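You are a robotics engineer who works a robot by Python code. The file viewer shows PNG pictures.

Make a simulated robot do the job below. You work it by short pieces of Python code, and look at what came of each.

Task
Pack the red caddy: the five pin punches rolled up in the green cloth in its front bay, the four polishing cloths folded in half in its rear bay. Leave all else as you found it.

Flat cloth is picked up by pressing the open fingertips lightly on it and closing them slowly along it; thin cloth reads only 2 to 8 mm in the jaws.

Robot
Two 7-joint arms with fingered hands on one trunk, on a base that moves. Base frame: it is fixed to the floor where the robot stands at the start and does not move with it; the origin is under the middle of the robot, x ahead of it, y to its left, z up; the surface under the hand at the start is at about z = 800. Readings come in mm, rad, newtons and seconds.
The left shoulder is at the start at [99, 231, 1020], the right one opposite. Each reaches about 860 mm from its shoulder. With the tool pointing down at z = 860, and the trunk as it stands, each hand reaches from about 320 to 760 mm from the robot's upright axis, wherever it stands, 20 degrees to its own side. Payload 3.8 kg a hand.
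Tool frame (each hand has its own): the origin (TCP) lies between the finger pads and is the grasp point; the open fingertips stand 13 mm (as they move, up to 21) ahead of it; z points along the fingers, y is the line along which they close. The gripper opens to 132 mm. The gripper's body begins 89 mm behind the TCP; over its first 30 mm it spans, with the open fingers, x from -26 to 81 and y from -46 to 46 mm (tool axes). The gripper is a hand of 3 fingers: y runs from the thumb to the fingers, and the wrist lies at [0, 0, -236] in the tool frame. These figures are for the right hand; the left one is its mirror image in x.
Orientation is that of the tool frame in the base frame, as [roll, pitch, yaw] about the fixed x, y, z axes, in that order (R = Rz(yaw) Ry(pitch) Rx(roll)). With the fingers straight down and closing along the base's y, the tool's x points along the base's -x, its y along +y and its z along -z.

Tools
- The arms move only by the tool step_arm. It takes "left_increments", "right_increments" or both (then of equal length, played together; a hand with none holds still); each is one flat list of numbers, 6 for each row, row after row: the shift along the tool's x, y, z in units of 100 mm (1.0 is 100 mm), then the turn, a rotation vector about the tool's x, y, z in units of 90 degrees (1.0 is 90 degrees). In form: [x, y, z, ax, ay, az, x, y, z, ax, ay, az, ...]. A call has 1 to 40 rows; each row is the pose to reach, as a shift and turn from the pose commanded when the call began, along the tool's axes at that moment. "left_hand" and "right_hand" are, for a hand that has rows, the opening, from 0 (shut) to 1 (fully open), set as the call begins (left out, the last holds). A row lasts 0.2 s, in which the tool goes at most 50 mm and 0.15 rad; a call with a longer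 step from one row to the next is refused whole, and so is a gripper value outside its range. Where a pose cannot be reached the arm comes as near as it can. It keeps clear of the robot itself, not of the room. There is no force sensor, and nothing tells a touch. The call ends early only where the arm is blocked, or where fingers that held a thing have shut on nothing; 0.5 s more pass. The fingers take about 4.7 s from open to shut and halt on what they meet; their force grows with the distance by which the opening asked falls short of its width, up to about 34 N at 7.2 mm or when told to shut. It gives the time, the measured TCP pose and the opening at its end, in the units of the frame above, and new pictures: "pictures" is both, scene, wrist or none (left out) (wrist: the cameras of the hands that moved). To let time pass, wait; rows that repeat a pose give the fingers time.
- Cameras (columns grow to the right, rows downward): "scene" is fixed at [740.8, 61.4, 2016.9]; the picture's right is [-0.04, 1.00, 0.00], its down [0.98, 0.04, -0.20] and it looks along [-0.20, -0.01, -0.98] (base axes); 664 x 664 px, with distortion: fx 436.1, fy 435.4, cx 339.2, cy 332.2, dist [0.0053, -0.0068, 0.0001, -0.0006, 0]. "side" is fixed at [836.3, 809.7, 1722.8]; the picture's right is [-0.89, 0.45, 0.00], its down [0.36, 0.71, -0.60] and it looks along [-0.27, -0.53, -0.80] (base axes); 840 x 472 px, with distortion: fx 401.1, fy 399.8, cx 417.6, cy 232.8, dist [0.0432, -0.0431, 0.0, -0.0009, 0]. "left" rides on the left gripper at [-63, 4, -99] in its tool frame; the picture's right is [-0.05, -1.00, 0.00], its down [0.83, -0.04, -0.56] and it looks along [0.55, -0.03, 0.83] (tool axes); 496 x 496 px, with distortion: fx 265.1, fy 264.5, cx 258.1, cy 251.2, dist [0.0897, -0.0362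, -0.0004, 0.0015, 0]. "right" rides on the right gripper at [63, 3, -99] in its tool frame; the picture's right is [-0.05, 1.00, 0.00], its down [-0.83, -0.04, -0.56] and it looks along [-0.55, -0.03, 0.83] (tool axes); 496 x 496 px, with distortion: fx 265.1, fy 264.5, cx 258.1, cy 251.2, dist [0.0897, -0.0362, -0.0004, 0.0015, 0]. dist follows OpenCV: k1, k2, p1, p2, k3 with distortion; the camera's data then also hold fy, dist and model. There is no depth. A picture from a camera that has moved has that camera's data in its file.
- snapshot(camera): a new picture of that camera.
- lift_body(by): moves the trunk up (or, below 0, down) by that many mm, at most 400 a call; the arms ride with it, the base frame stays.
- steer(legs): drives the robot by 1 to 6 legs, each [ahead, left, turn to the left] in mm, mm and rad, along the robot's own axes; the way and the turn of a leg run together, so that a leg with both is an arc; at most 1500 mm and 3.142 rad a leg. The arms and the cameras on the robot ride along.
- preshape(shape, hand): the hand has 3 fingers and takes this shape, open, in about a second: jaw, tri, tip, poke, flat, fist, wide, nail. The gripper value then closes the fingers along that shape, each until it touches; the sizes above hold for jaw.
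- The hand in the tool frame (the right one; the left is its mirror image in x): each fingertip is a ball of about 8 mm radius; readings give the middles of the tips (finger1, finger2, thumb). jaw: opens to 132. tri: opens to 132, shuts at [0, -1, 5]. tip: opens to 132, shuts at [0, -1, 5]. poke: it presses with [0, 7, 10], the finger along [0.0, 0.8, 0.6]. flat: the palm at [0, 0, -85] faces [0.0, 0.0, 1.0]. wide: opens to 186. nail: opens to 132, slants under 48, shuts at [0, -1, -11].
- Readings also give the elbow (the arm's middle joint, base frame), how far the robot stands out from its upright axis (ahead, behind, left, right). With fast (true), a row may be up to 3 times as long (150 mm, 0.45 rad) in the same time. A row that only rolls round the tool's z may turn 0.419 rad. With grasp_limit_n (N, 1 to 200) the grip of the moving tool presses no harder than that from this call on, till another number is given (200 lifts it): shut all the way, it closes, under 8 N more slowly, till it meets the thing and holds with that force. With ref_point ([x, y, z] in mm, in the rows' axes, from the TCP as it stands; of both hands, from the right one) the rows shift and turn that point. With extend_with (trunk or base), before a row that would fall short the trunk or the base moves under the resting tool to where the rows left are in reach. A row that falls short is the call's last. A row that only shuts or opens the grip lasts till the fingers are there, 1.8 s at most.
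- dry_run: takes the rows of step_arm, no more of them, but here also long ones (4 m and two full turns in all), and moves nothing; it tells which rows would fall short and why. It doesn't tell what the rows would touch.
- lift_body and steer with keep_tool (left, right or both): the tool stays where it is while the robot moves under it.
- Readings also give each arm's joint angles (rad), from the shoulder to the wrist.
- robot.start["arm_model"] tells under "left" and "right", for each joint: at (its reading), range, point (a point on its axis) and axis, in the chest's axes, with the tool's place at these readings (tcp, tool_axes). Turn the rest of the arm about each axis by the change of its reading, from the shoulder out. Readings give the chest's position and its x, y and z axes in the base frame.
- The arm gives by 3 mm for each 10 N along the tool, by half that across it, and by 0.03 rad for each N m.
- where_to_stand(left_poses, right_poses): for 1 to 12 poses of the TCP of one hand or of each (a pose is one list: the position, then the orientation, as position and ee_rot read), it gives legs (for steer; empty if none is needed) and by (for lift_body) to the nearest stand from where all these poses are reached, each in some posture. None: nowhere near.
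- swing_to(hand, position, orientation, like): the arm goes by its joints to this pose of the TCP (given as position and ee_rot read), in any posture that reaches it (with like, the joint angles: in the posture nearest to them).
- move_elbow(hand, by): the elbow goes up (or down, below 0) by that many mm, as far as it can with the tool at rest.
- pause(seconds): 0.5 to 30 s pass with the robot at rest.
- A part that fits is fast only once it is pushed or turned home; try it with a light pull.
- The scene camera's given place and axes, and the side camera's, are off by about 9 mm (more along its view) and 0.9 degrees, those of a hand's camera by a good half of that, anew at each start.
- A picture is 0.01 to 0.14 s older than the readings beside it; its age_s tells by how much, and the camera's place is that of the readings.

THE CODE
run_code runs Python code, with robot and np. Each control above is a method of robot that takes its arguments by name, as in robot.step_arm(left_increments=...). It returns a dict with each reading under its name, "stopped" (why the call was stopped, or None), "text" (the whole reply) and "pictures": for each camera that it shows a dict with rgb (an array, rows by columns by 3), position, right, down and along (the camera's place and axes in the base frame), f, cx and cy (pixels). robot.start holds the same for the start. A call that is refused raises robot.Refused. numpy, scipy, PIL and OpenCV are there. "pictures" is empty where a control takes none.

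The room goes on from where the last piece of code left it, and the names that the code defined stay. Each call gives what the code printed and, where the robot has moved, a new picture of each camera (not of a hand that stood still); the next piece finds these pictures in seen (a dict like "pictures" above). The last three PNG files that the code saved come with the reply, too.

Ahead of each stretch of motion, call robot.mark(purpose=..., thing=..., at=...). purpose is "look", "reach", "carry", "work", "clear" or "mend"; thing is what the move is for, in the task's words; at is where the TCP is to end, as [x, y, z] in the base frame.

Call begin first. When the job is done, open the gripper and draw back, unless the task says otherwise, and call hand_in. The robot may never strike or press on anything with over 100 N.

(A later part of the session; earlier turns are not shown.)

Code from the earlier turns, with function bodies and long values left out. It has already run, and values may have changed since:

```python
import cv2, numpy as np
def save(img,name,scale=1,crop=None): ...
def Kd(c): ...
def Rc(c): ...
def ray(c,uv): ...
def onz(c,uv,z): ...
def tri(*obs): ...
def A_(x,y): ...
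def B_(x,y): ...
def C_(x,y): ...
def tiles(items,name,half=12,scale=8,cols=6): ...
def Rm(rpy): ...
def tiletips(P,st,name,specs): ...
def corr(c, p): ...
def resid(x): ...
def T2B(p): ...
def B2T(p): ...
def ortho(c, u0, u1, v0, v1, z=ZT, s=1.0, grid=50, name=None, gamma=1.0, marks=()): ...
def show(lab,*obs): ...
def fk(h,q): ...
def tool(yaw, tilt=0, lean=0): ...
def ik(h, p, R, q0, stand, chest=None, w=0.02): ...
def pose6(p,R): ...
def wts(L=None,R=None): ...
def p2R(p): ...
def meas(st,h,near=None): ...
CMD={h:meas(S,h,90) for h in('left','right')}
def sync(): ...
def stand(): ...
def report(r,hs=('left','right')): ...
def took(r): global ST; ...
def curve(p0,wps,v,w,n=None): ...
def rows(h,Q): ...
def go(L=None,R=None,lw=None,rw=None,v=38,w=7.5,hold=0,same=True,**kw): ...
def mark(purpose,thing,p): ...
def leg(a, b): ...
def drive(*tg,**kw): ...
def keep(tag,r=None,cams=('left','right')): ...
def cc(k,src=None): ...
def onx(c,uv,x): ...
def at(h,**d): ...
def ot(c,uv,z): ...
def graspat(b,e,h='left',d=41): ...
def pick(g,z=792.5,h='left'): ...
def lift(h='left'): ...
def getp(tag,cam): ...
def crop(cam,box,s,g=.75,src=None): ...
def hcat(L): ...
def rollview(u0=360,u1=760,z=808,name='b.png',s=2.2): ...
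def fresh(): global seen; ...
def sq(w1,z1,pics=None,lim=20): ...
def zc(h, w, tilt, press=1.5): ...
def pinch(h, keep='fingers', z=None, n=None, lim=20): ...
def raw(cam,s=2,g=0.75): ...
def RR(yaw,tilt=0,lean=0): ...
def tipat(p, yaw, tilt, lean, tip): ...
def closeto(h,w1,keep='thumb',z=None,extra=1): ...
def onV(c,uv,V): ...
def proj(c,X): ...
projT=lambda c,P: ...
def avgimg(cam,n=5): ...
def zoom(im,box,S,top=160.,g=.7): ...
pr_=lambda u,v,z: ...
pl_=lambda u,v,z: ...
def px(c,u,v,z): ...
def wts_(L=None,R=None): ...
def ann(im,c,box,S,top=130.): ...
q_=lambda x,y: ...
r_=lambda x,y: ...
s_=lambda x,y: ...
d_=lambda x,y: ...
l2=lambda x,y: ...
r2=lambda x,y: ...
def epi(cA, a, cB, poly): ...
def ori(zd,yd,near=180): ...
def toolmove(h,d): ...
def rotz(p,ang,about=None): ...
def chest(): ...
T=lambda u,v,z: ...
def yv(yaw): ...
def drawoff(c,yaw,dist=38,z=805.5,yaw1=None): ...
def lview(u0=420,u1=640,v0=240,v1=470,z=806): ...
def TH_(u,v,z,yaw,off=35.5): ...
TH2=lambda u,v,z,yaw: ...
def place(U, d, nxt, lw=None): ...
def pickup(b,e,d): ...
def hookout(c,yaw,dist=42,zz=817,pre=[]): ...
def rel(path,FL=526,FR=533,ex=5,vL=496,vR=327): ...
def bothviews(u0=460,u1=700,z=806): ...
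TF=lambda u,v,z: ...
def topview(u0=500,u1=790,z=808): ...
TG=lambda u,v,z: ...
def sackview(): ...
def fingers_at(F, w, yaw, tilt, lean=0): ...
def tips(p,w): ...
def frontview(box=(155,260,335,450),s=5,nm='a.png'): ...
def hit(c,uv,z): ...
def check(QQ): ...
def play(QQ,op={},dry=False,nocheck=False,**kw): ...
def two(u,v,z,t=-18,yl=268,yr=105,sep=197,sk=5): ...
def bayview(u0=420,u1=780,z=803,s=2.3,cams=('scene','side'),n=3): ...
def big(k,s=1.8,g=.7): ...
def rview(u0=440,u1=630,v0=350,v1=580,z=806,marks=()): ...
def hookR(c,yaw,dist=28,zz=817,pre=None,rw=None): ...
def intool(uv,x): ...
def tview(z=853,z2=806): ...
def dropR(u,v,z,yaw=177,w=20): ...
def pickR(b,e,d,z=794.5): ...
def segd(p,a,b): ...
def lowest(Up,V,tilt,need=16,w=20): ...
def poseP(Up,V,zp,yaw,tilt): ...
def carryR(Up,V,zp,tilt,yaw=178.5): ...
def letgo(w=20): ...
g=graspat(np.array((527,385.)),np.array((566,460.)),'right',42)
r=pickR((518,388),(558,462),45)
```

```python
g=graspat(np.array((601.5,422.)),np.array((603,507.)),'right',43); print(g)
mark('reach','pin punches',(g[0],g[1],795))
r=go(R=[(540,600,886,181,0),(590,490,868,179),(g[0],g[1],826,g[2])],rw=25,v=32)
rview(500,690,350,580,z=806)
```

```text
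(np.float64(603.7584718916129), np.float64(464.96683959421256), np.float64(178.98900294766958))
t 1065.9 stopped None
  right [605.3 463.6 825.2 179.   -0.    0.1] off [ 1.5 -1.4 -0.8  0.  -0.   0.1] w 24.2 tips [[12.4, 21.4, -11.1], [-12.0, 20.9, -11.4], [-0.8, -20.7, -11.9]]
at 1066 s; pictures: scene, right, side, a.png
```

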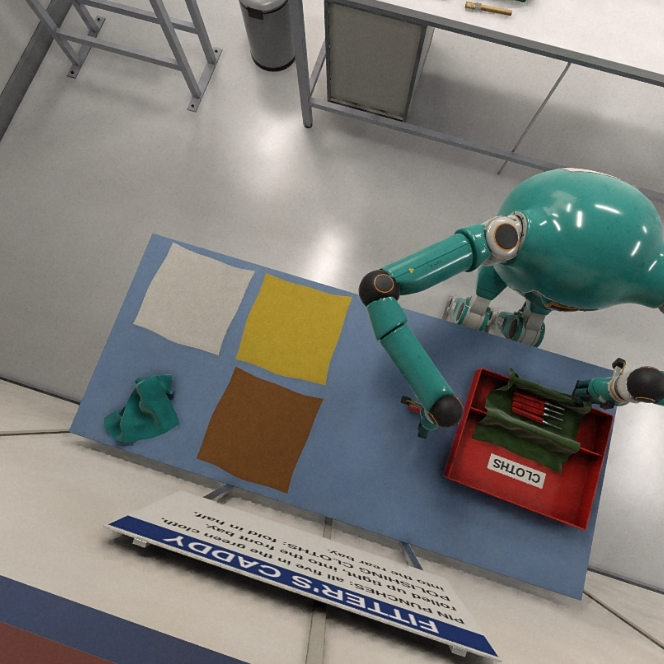

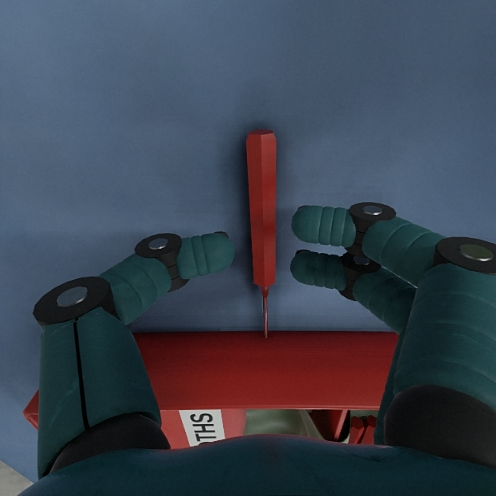

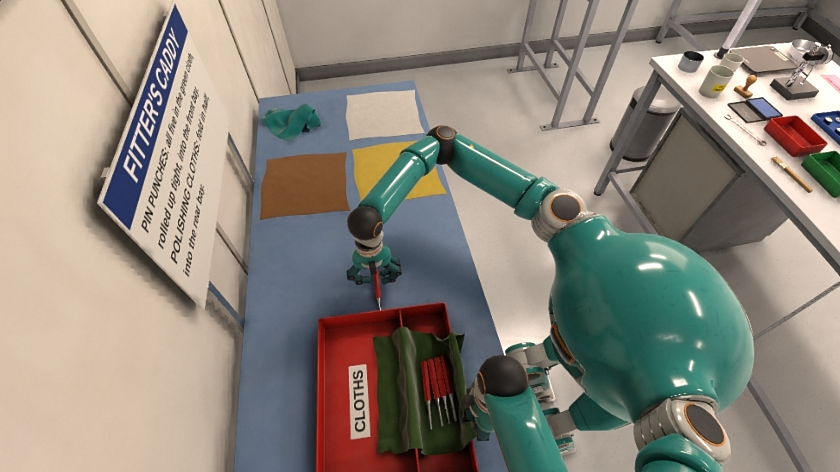

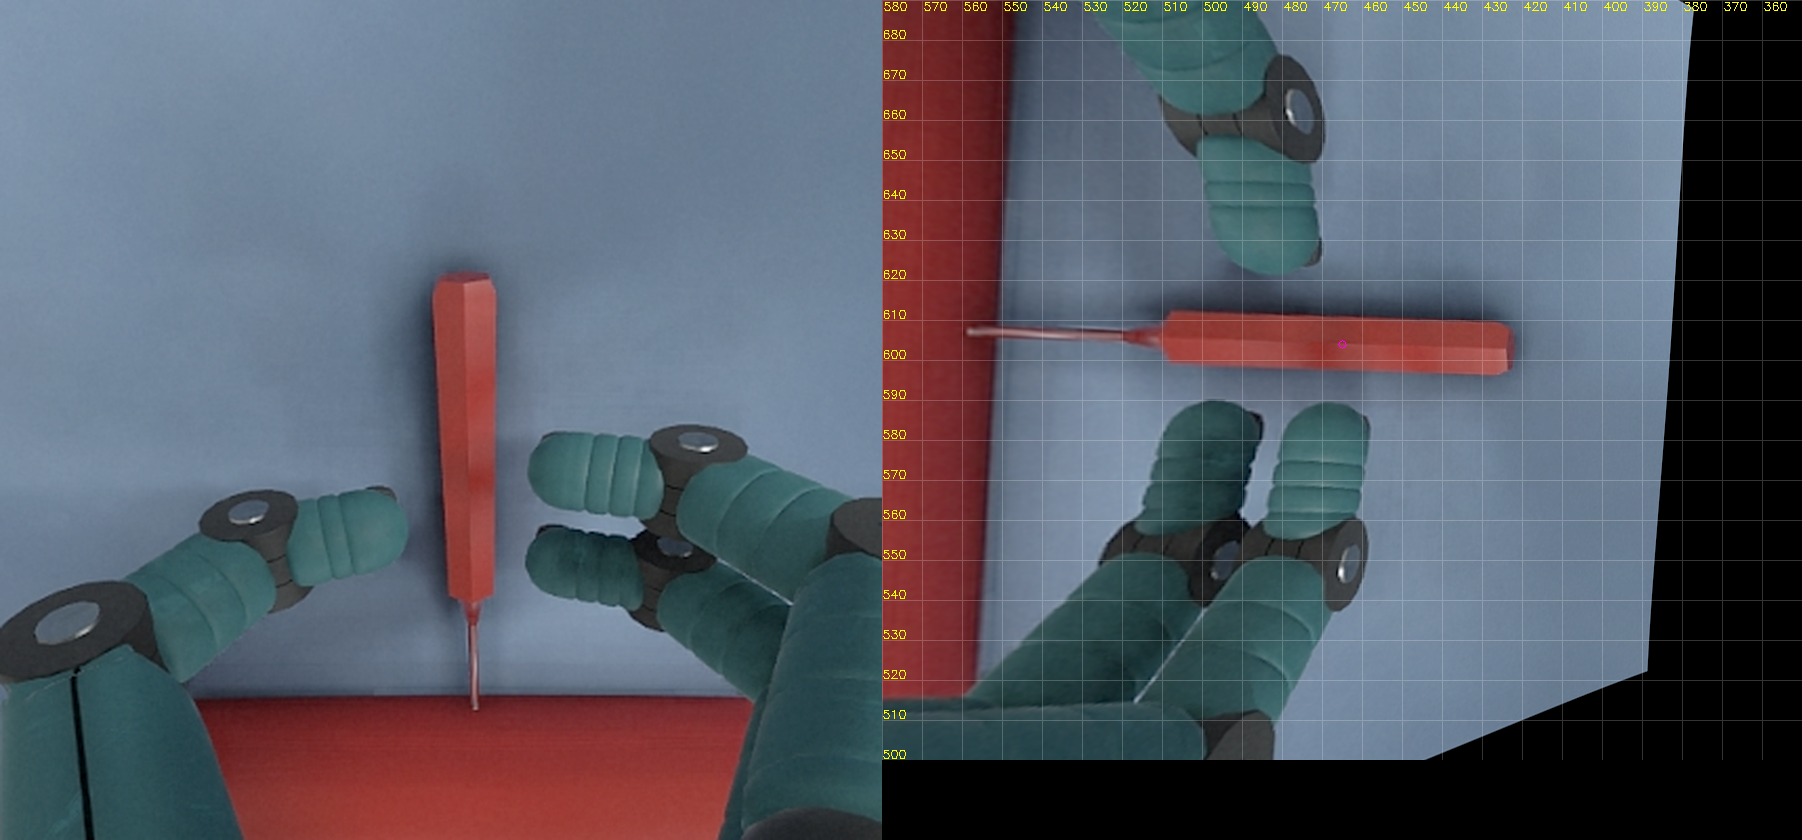

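```python
g=graspat(np.array((602.5,423.)),np.array((605.5,508.)),'right',43)
mark('reach','pin punches',(g[0],g[1],795))
r=pick(g,z=794.5,h='right')
r=play({'right':np.array([at('right',dz=z,dv=-z*.45) for z in [1,3,7,14,22]])})
assert r['right_width']>5
P=poseP(511.5,732,843,177.5,6); print(lowest(511.5,732,6)); p=CMD['right']
mark('carry','pin punches',P)
r=go(R=[(p[0]-5,p[1]-2,862,178,0),(575,490,886,178,1),(525,620,886,177.5,4),(P[0]+2,P[1]-14,870,177.5,6),(P[0]+1,P[1],P[2]+10,177.5,6),P],v=28)
assert r['right_width']>3
letgo()
tview(z=815)
```

```text
t 1067.4 stopped None
  right [606.6 464.4 796.4 178.3  -0.2  -0. ] off [ 1.1 -1.6  1.9  0.3 -0.2 -0. ] w 24.8 tips [[12.4, 20.1, -11.4], [-12.3, 20.0, -10.9], [-0.8, -20.7, -11.9]]
t 1068.9 stopped None
  right [606.8 465.  795.8 178.3  -0.1   0.1] off [ 1.2 -0.9  0.9  0.3 -0.1  0.1] w 13.0 tips [[11.8, 13.5, -11.9], [-12.2, 12.8, -12.2], [0.0, -15.8, -12.7]]
t 1070.4 stopped None
  right [606.9 454.7 816.1 177.8  -0.    0.1] off [ 1.4 -1.3 -0.8 -0.2 -0.   0.1] w 9.0 tips [[12.5, 11.4, -11.7], [-12.0, 12.5, -11.3], [0.0, -13.5, -12.4]]
843.0
t 1073.9 stopped None
  right [509.9 732.2 837.5 177.6   5.9   0.4] off [ 1.2 -1.4 -0.4  0.1 -0.1  0.4] w 6.8 tips [[12.2, 11.3, -10.3], [-12.4, 11.5, -10.5], [0.0, -13.5, -12.4]]
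t 1077.4 stopped None
  right [512.5 713.7 877.8 177.6   2.8  -0. ] off [ 0.8 -1.8 -0.2  0.1 -0.2 -0. ] w 20.1 tips [[12.1, 17.9, -11.1], [-11.9, 18.1, -10.2], [0.1, -20.4, -11.8]]
at 1077 s; pictures: scene, right, side, a.png
```

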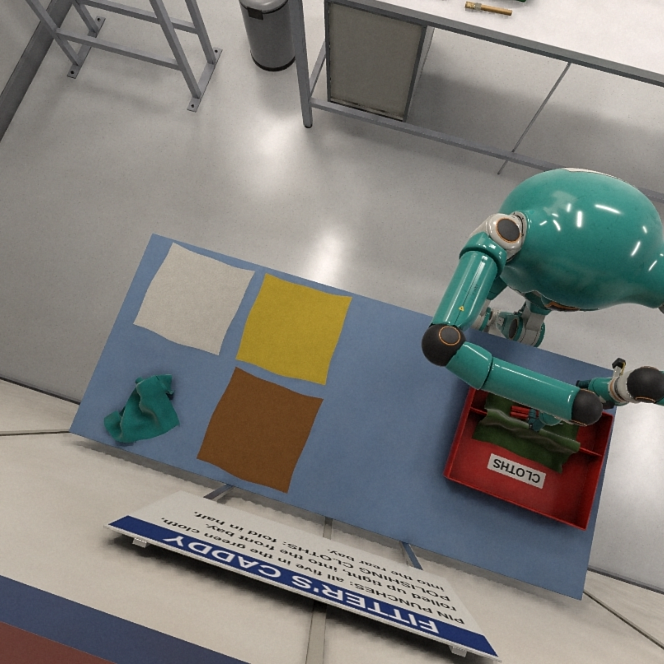

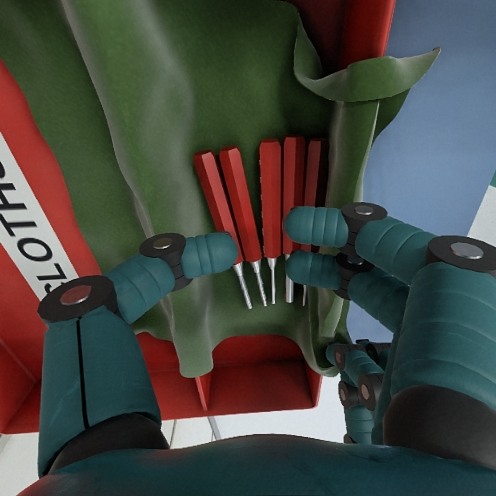

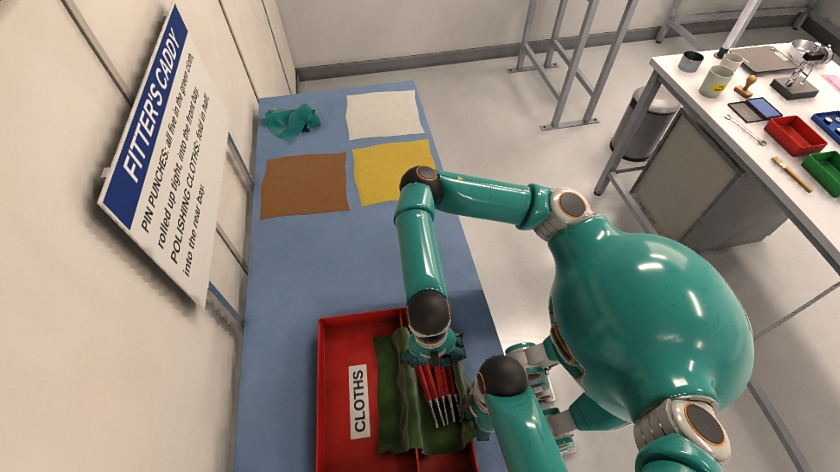

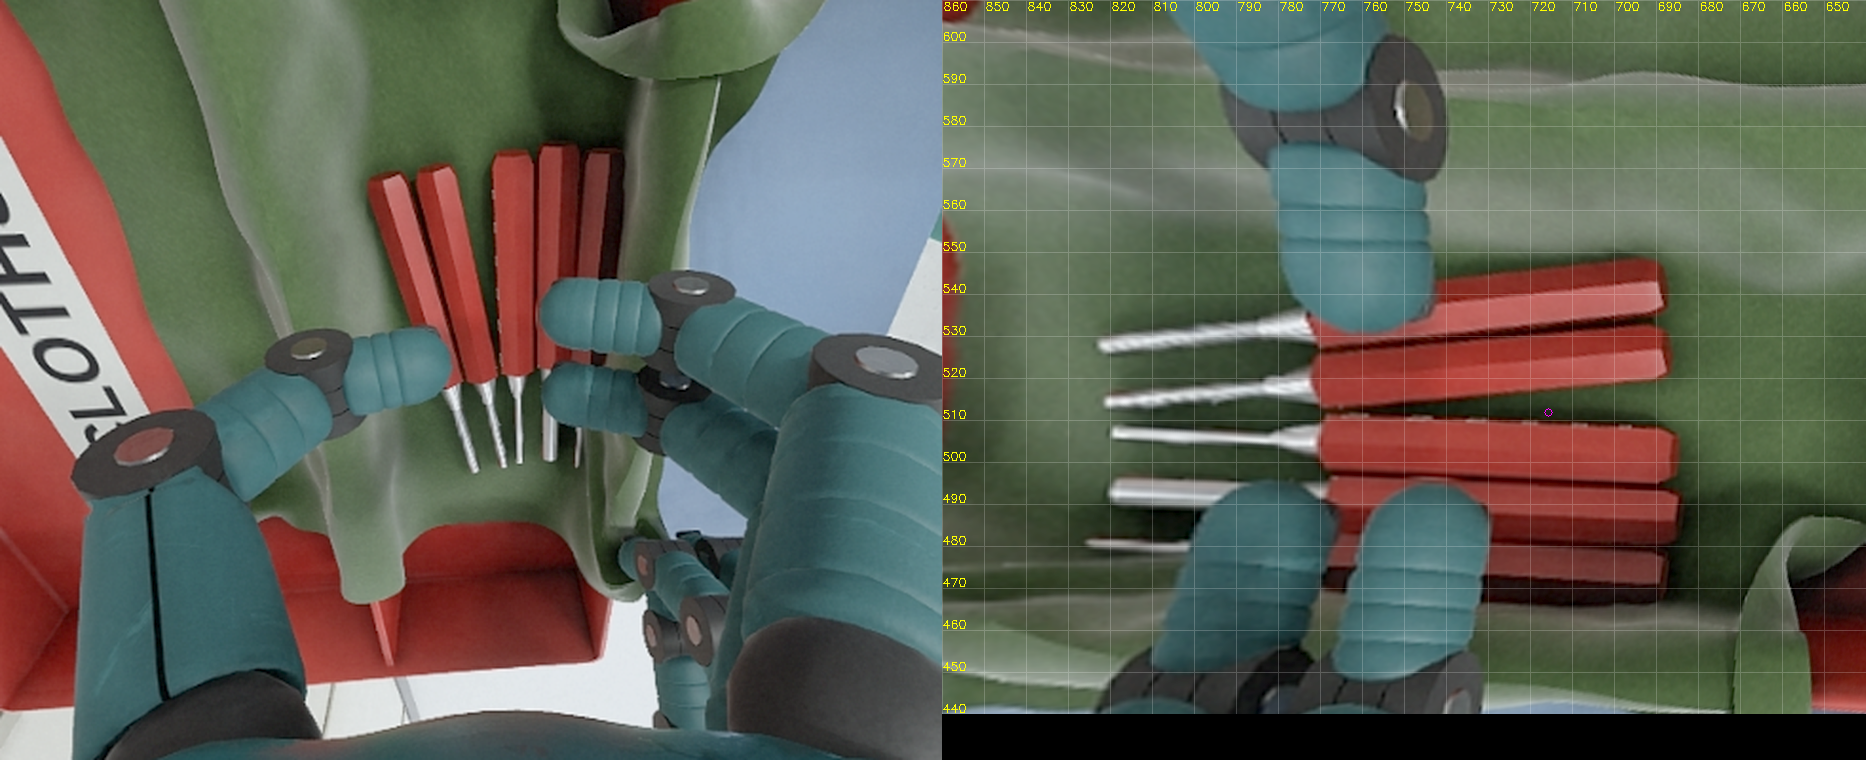

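```python
fresh()
save(hcat([crop('right',(270,0,470,200),4.5,g=.6),crop('left',(0,130,330,330),3,g=.6)]),'a.png')
A=avgimg('side',4).astype(np.uint8); B=avgimg('scene',4).astype(np.uint8)
src={'side':{'rgb':A},'scene':{'rgb':B}}
save(hcat([crop('side',(380,310,500,470),6,g=.55,src=src),crop('scene',(470,350,620,470),7,g=.55,src=src)]),'b.png')
```

```text
at 1077 s; pictures: a.png, b.png
```

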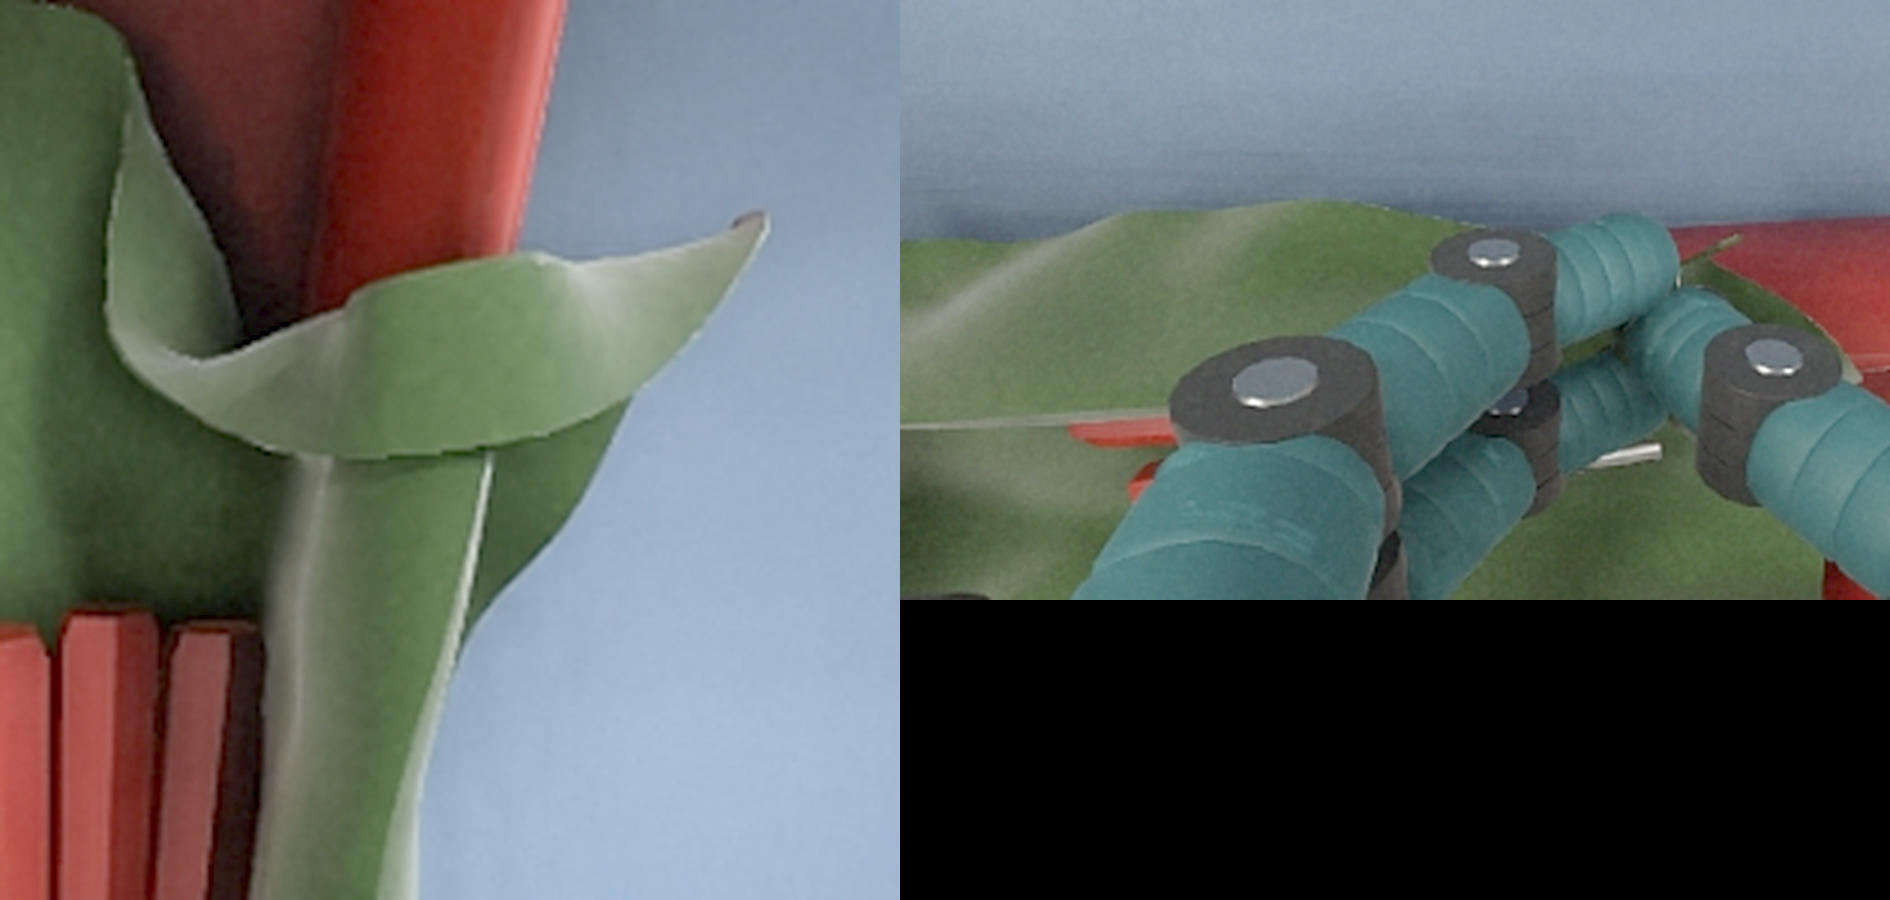

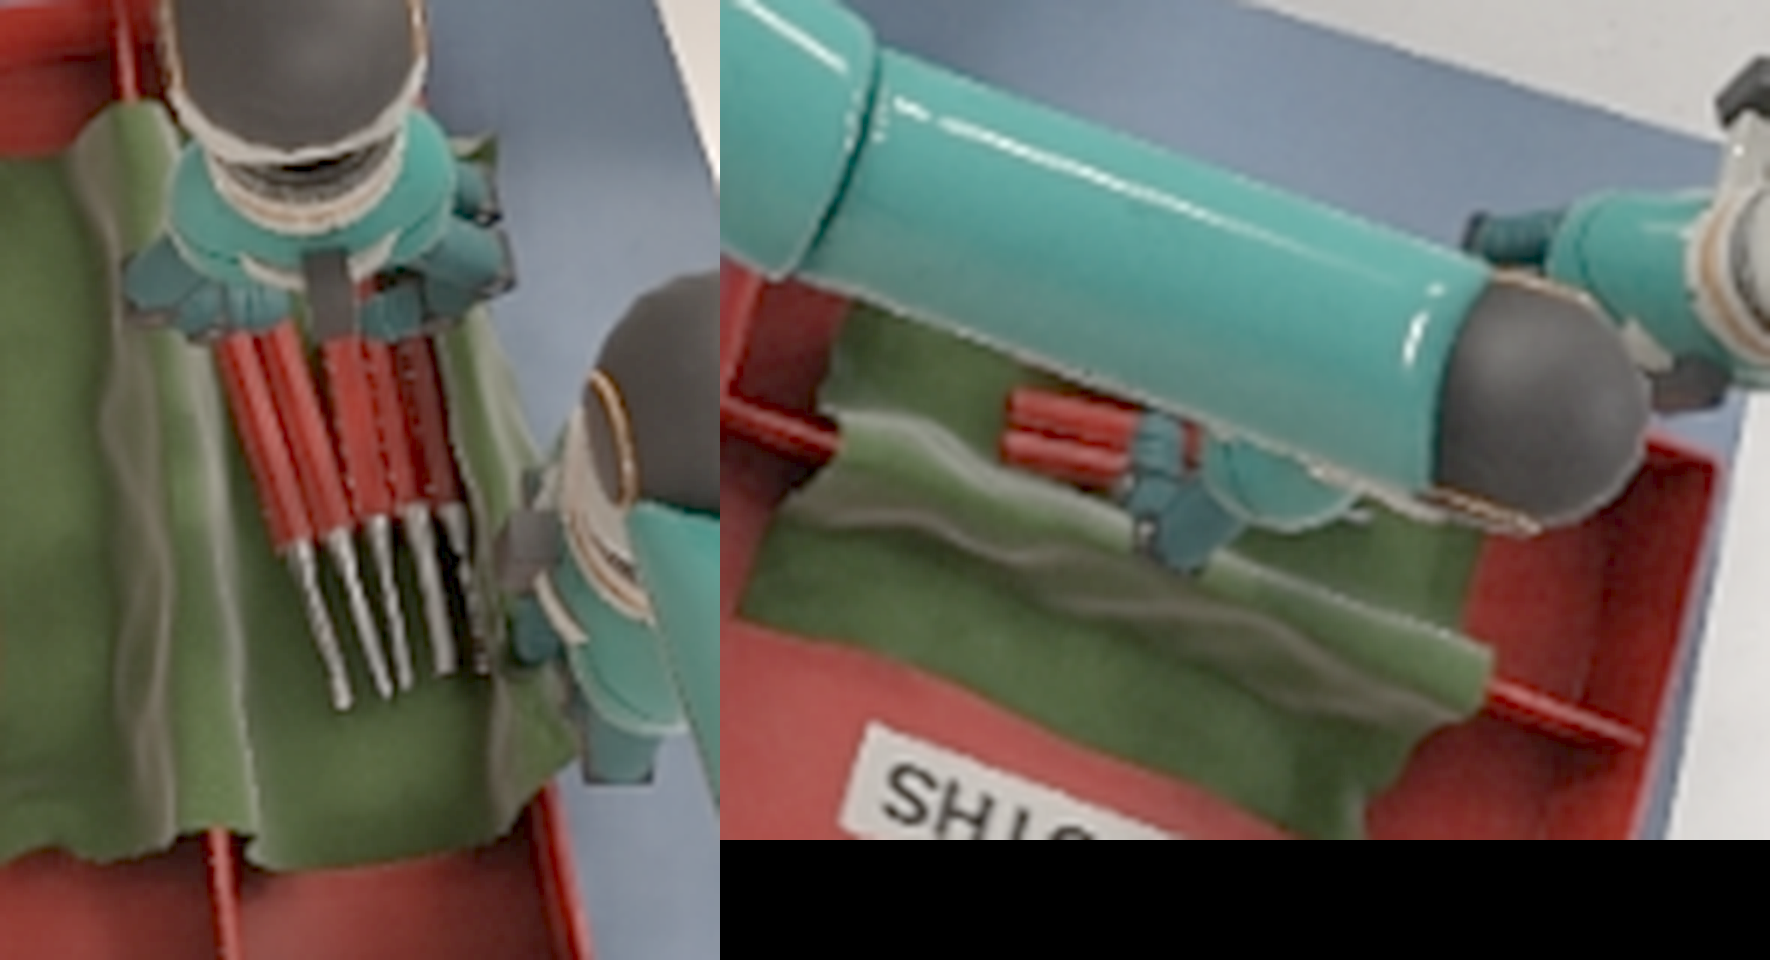

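```python
c1=cc('right'); tip1=(270+765/4.5,215/4.5); cs=cc('side'); tips_=(380+495/6,310+135/6)
X,res=tri((c1,tip1),(cs,tips_)); print(B2T(X).round(1),res)
old_right=c1
mark('reach','green cloth',(455,675,865))
r=go(R=[(498,680,897,177,-6),(478,640,905,177,-18)],rw=60,v=22)
r=robot.preshape(shape='jaw',hand='right'); took(r)
fresh()
save(hcat([big('right',1.9,.6)]),'a.png')
bayview(u0=400,u1=700,z=852)
```

```text
[428.4 652.5 840. ] [0.1 0.1]
t 1079.1 stopped None
  right [479.1 638.4 904.5 177.1 -17.9   0. ] off [ 1.1 -1.6 -0.5  0.1  0.1  0. ] w 59.8 tips [[12.4, 37.9, -3.2], [-11.9, 38.4, -3.4], [-0.3, -39.3, -3.9]]
at 1080 s; pictures: scene, right, side, a.png, b.png
```

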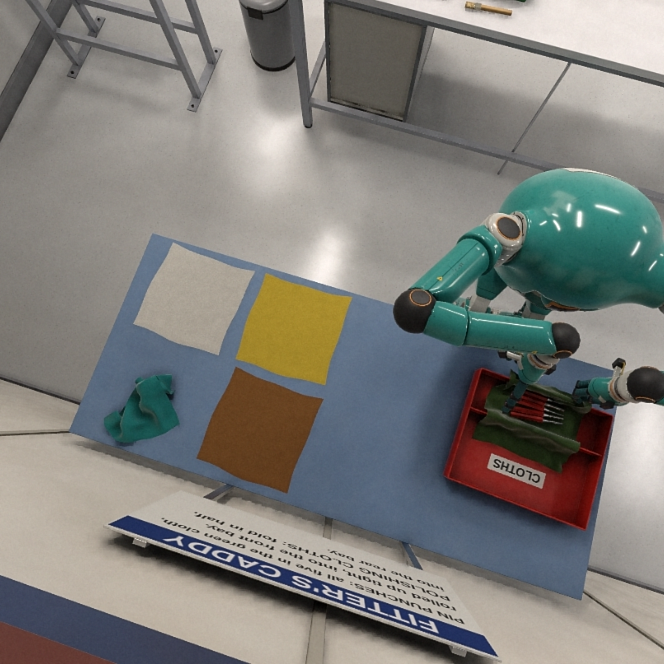

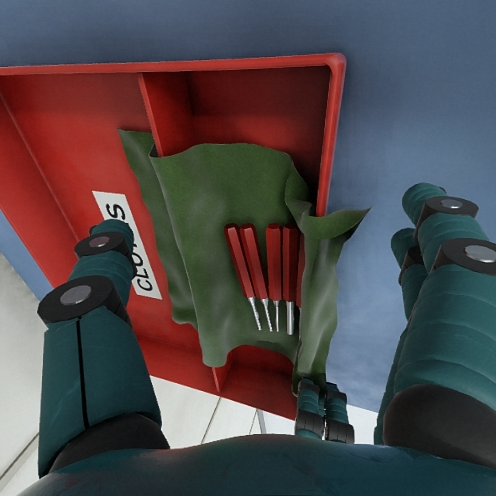

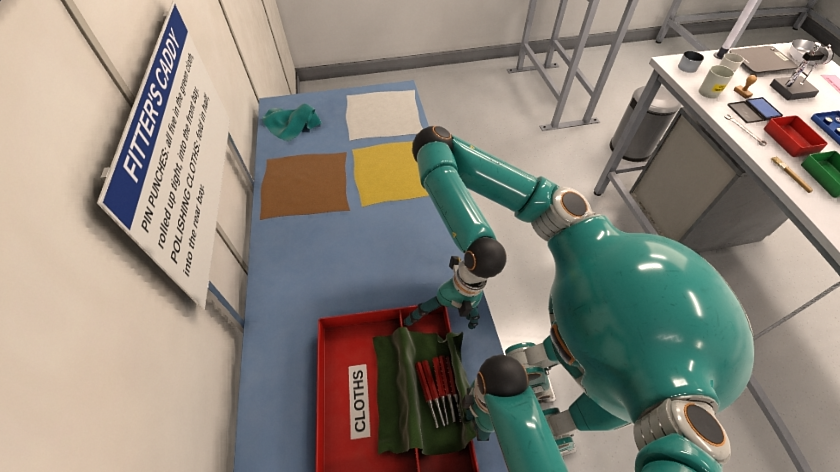

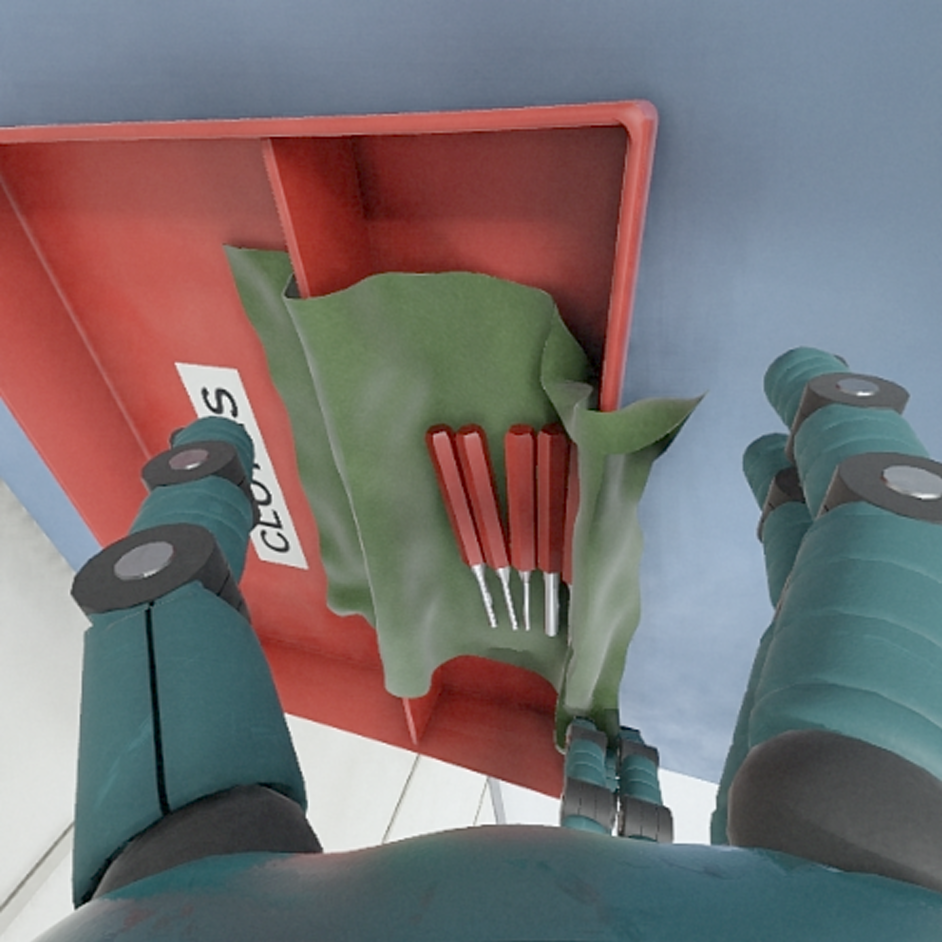

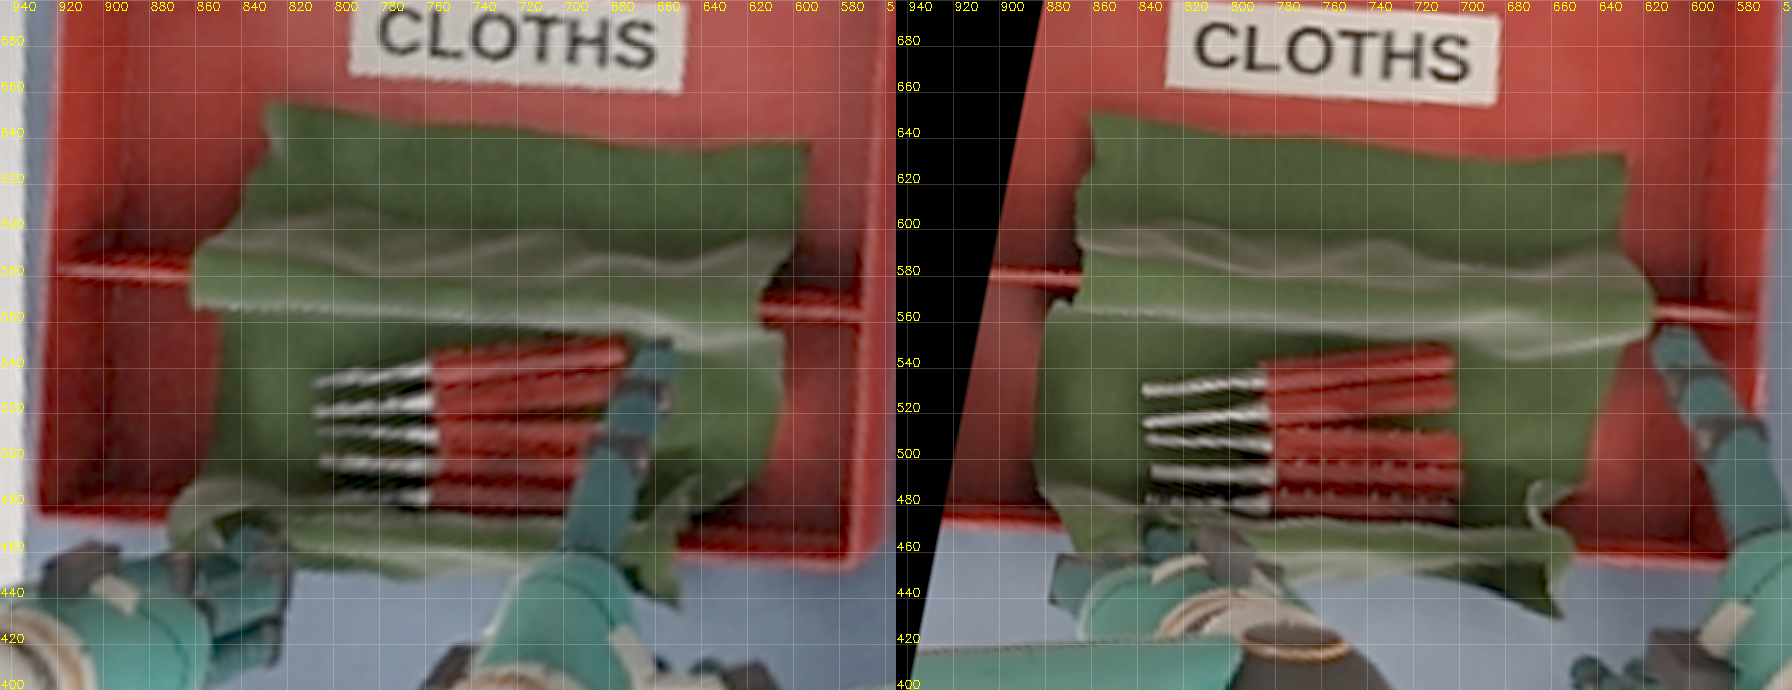

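```python
c2=cc('right')
save(crop('right',(280,170,400,290),8,g=.55),'a.png')
for nm,p1,p2 in [('tip',(440,47.8),(371.5,207.5)),('fold top',(390,56.5),(338,210.5)),('kink',(348,67),(309,216.5)),('side edge',(298,12),(291.5,158))]:
    X,res=tri((old_right,p1),(c2,p2)); print(nm,B2T(X).round(1),res)
for uv in [(319,200),(323,150),(328,213),(333,150)]: print(uv,ot(c2,uv,852))
```

```text
tip [429.4 652.3 841. ] [0.5 0.5]
fold top [449.2 653.8 841.3] [0.7 0.7]
kink [467.4 656.  845.6] [1.7 1.7]
side edge [484.3 630.9 808.8] [1. 1.]
(319, 200) [459.4 642.9 852. ]
(323, 150) [458.4 614.6 852. ]
(328, 213) [453.9 651.2 852. ]
(333, 150) [453.3 614.8 852. ]
at 1080 s; pictures: a.png
```

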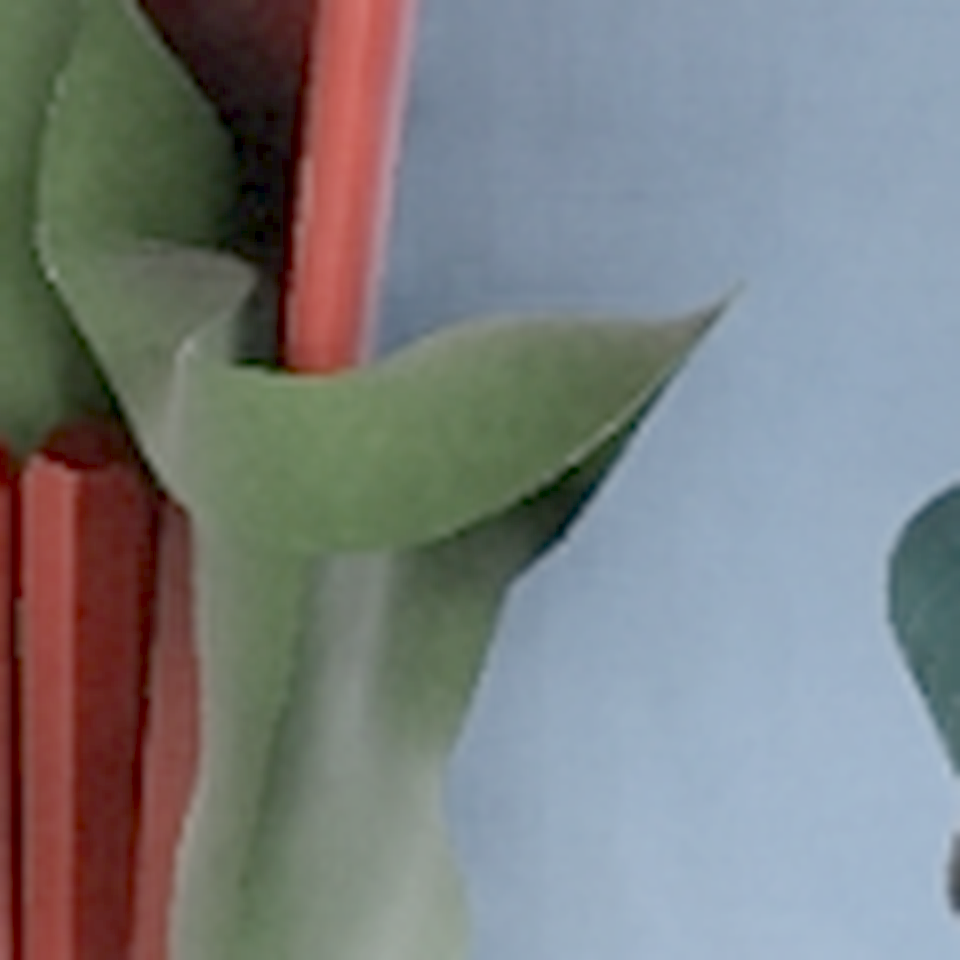

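```python
mark('reach','green cloth',(459,674,868))
W=[fingers_at((425,634,845),115,177,-25),fingers_at((438,640,822),110,177,-30),fingers_at((442,650,817),108,177,-30)]
print(np.round(W,1),[tips(w,108)[1].round(1) for w in W])
r=go(R=W,rw=108,v=18)
fresh()
print(tips(meas(r,'right'),r['right_width']))
save(hcat([big('right',1.9,.6),big('left',1.9,.6)]),'a.png')
```

```text
[[482.2 630.6 877.2 177.  -25.    0. ]
 [490.  636.7 857.8 177.  -30.    0. ]
 [493.1 646.8 852.3 177.  -30.    0. ]] [array([540. , 627.3, 899.7]), array([545.6, 633.5, 885.3]), array([548.7, 643.5, 879.8])]
t 1081.7 stopped None
  right [494.3 645.1 851.7 177.1 -29.8  -0.1] off [ 1.2 -1.7 -0.6  0.1  0.2 -0.1] w 110.0 tips [[11.8, 60.0, 6.1], [-11.6, 61.3, 5.0], [0.8, -62.1, 5.1]]
(array([442.20521521, 648.20954606, 816.08897549]), array([550.9066384 , 641.89246552, 879.50108072]))
at 1082 s; pictures: scene, right, side, a.png
```

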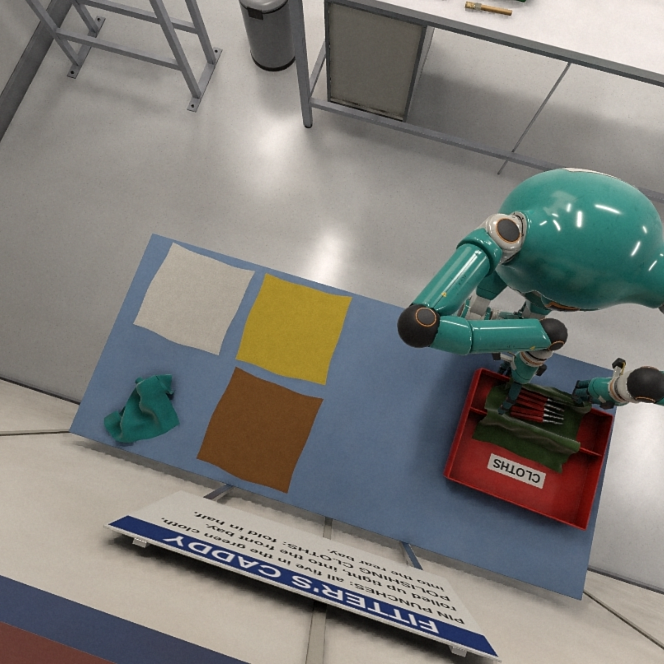

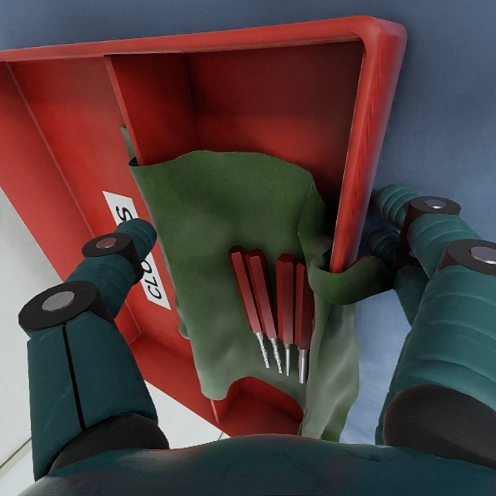

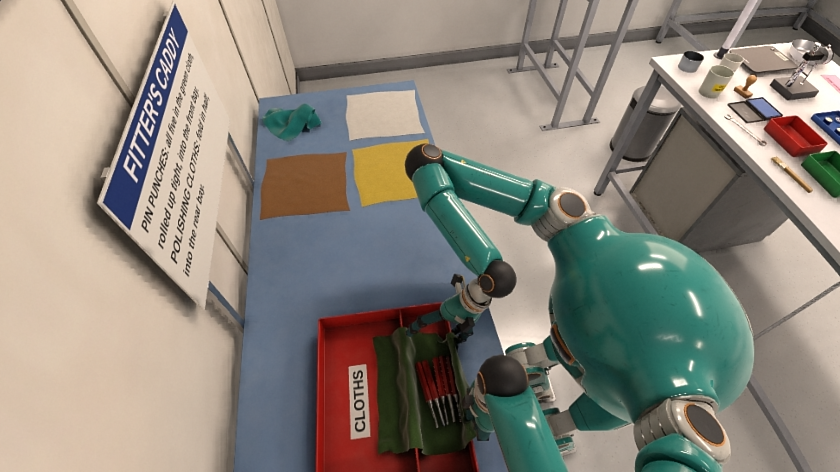

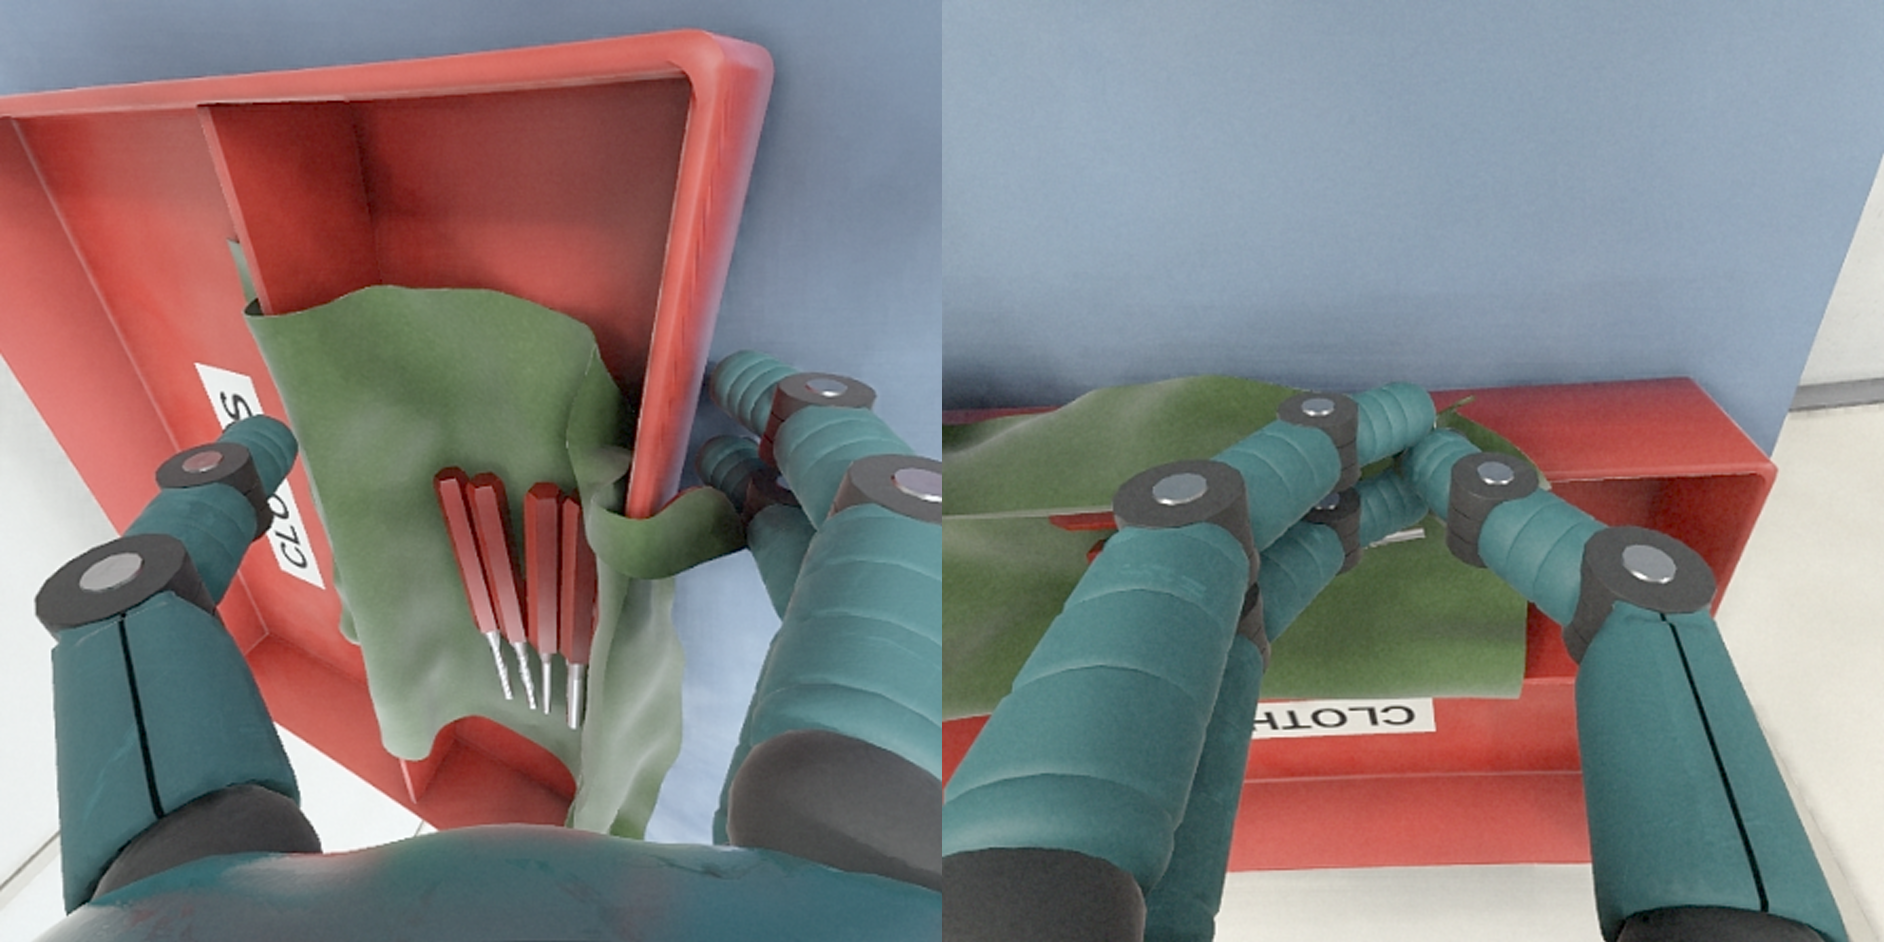

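```python
ws=np.linspace(108,46,12)[1:]
F=curve(np.array([442,650,817,0,0,0.]),[(443,666,826),(444,674,838),(444.5,675,850)],8,8,n=11)[:,:3]
Q=np.array([fingers_at(f,w,177,-30) for f,w in zip(F,ws)])
r=play({'right':Q},{'right':46})
fresh()
print(tips(meas(r,'right'),r['right_width']))
save(hcat([big('right',1.9,.6),big('left',1.9,.6)]),'a.png')
```

```text
t 1084.4 stopped None
  right [469.9 671.1 869.2 177.2 -29.9   0.1] off [ 1.1 -2.2 -0.6  0.2  0.1  0.1] w 46.8 tips [[12.2, 31.0, 4.9], [-12.2, 30.2, 5.6], [0.1, -31.1, 2.9]]
(array([445.17054557, 672.68913149, 849.25093882]), array([499.07083089, 669.58493936, 881.3439791 ]))
at 1084 s; pictures: scene, right, side, a.png
```

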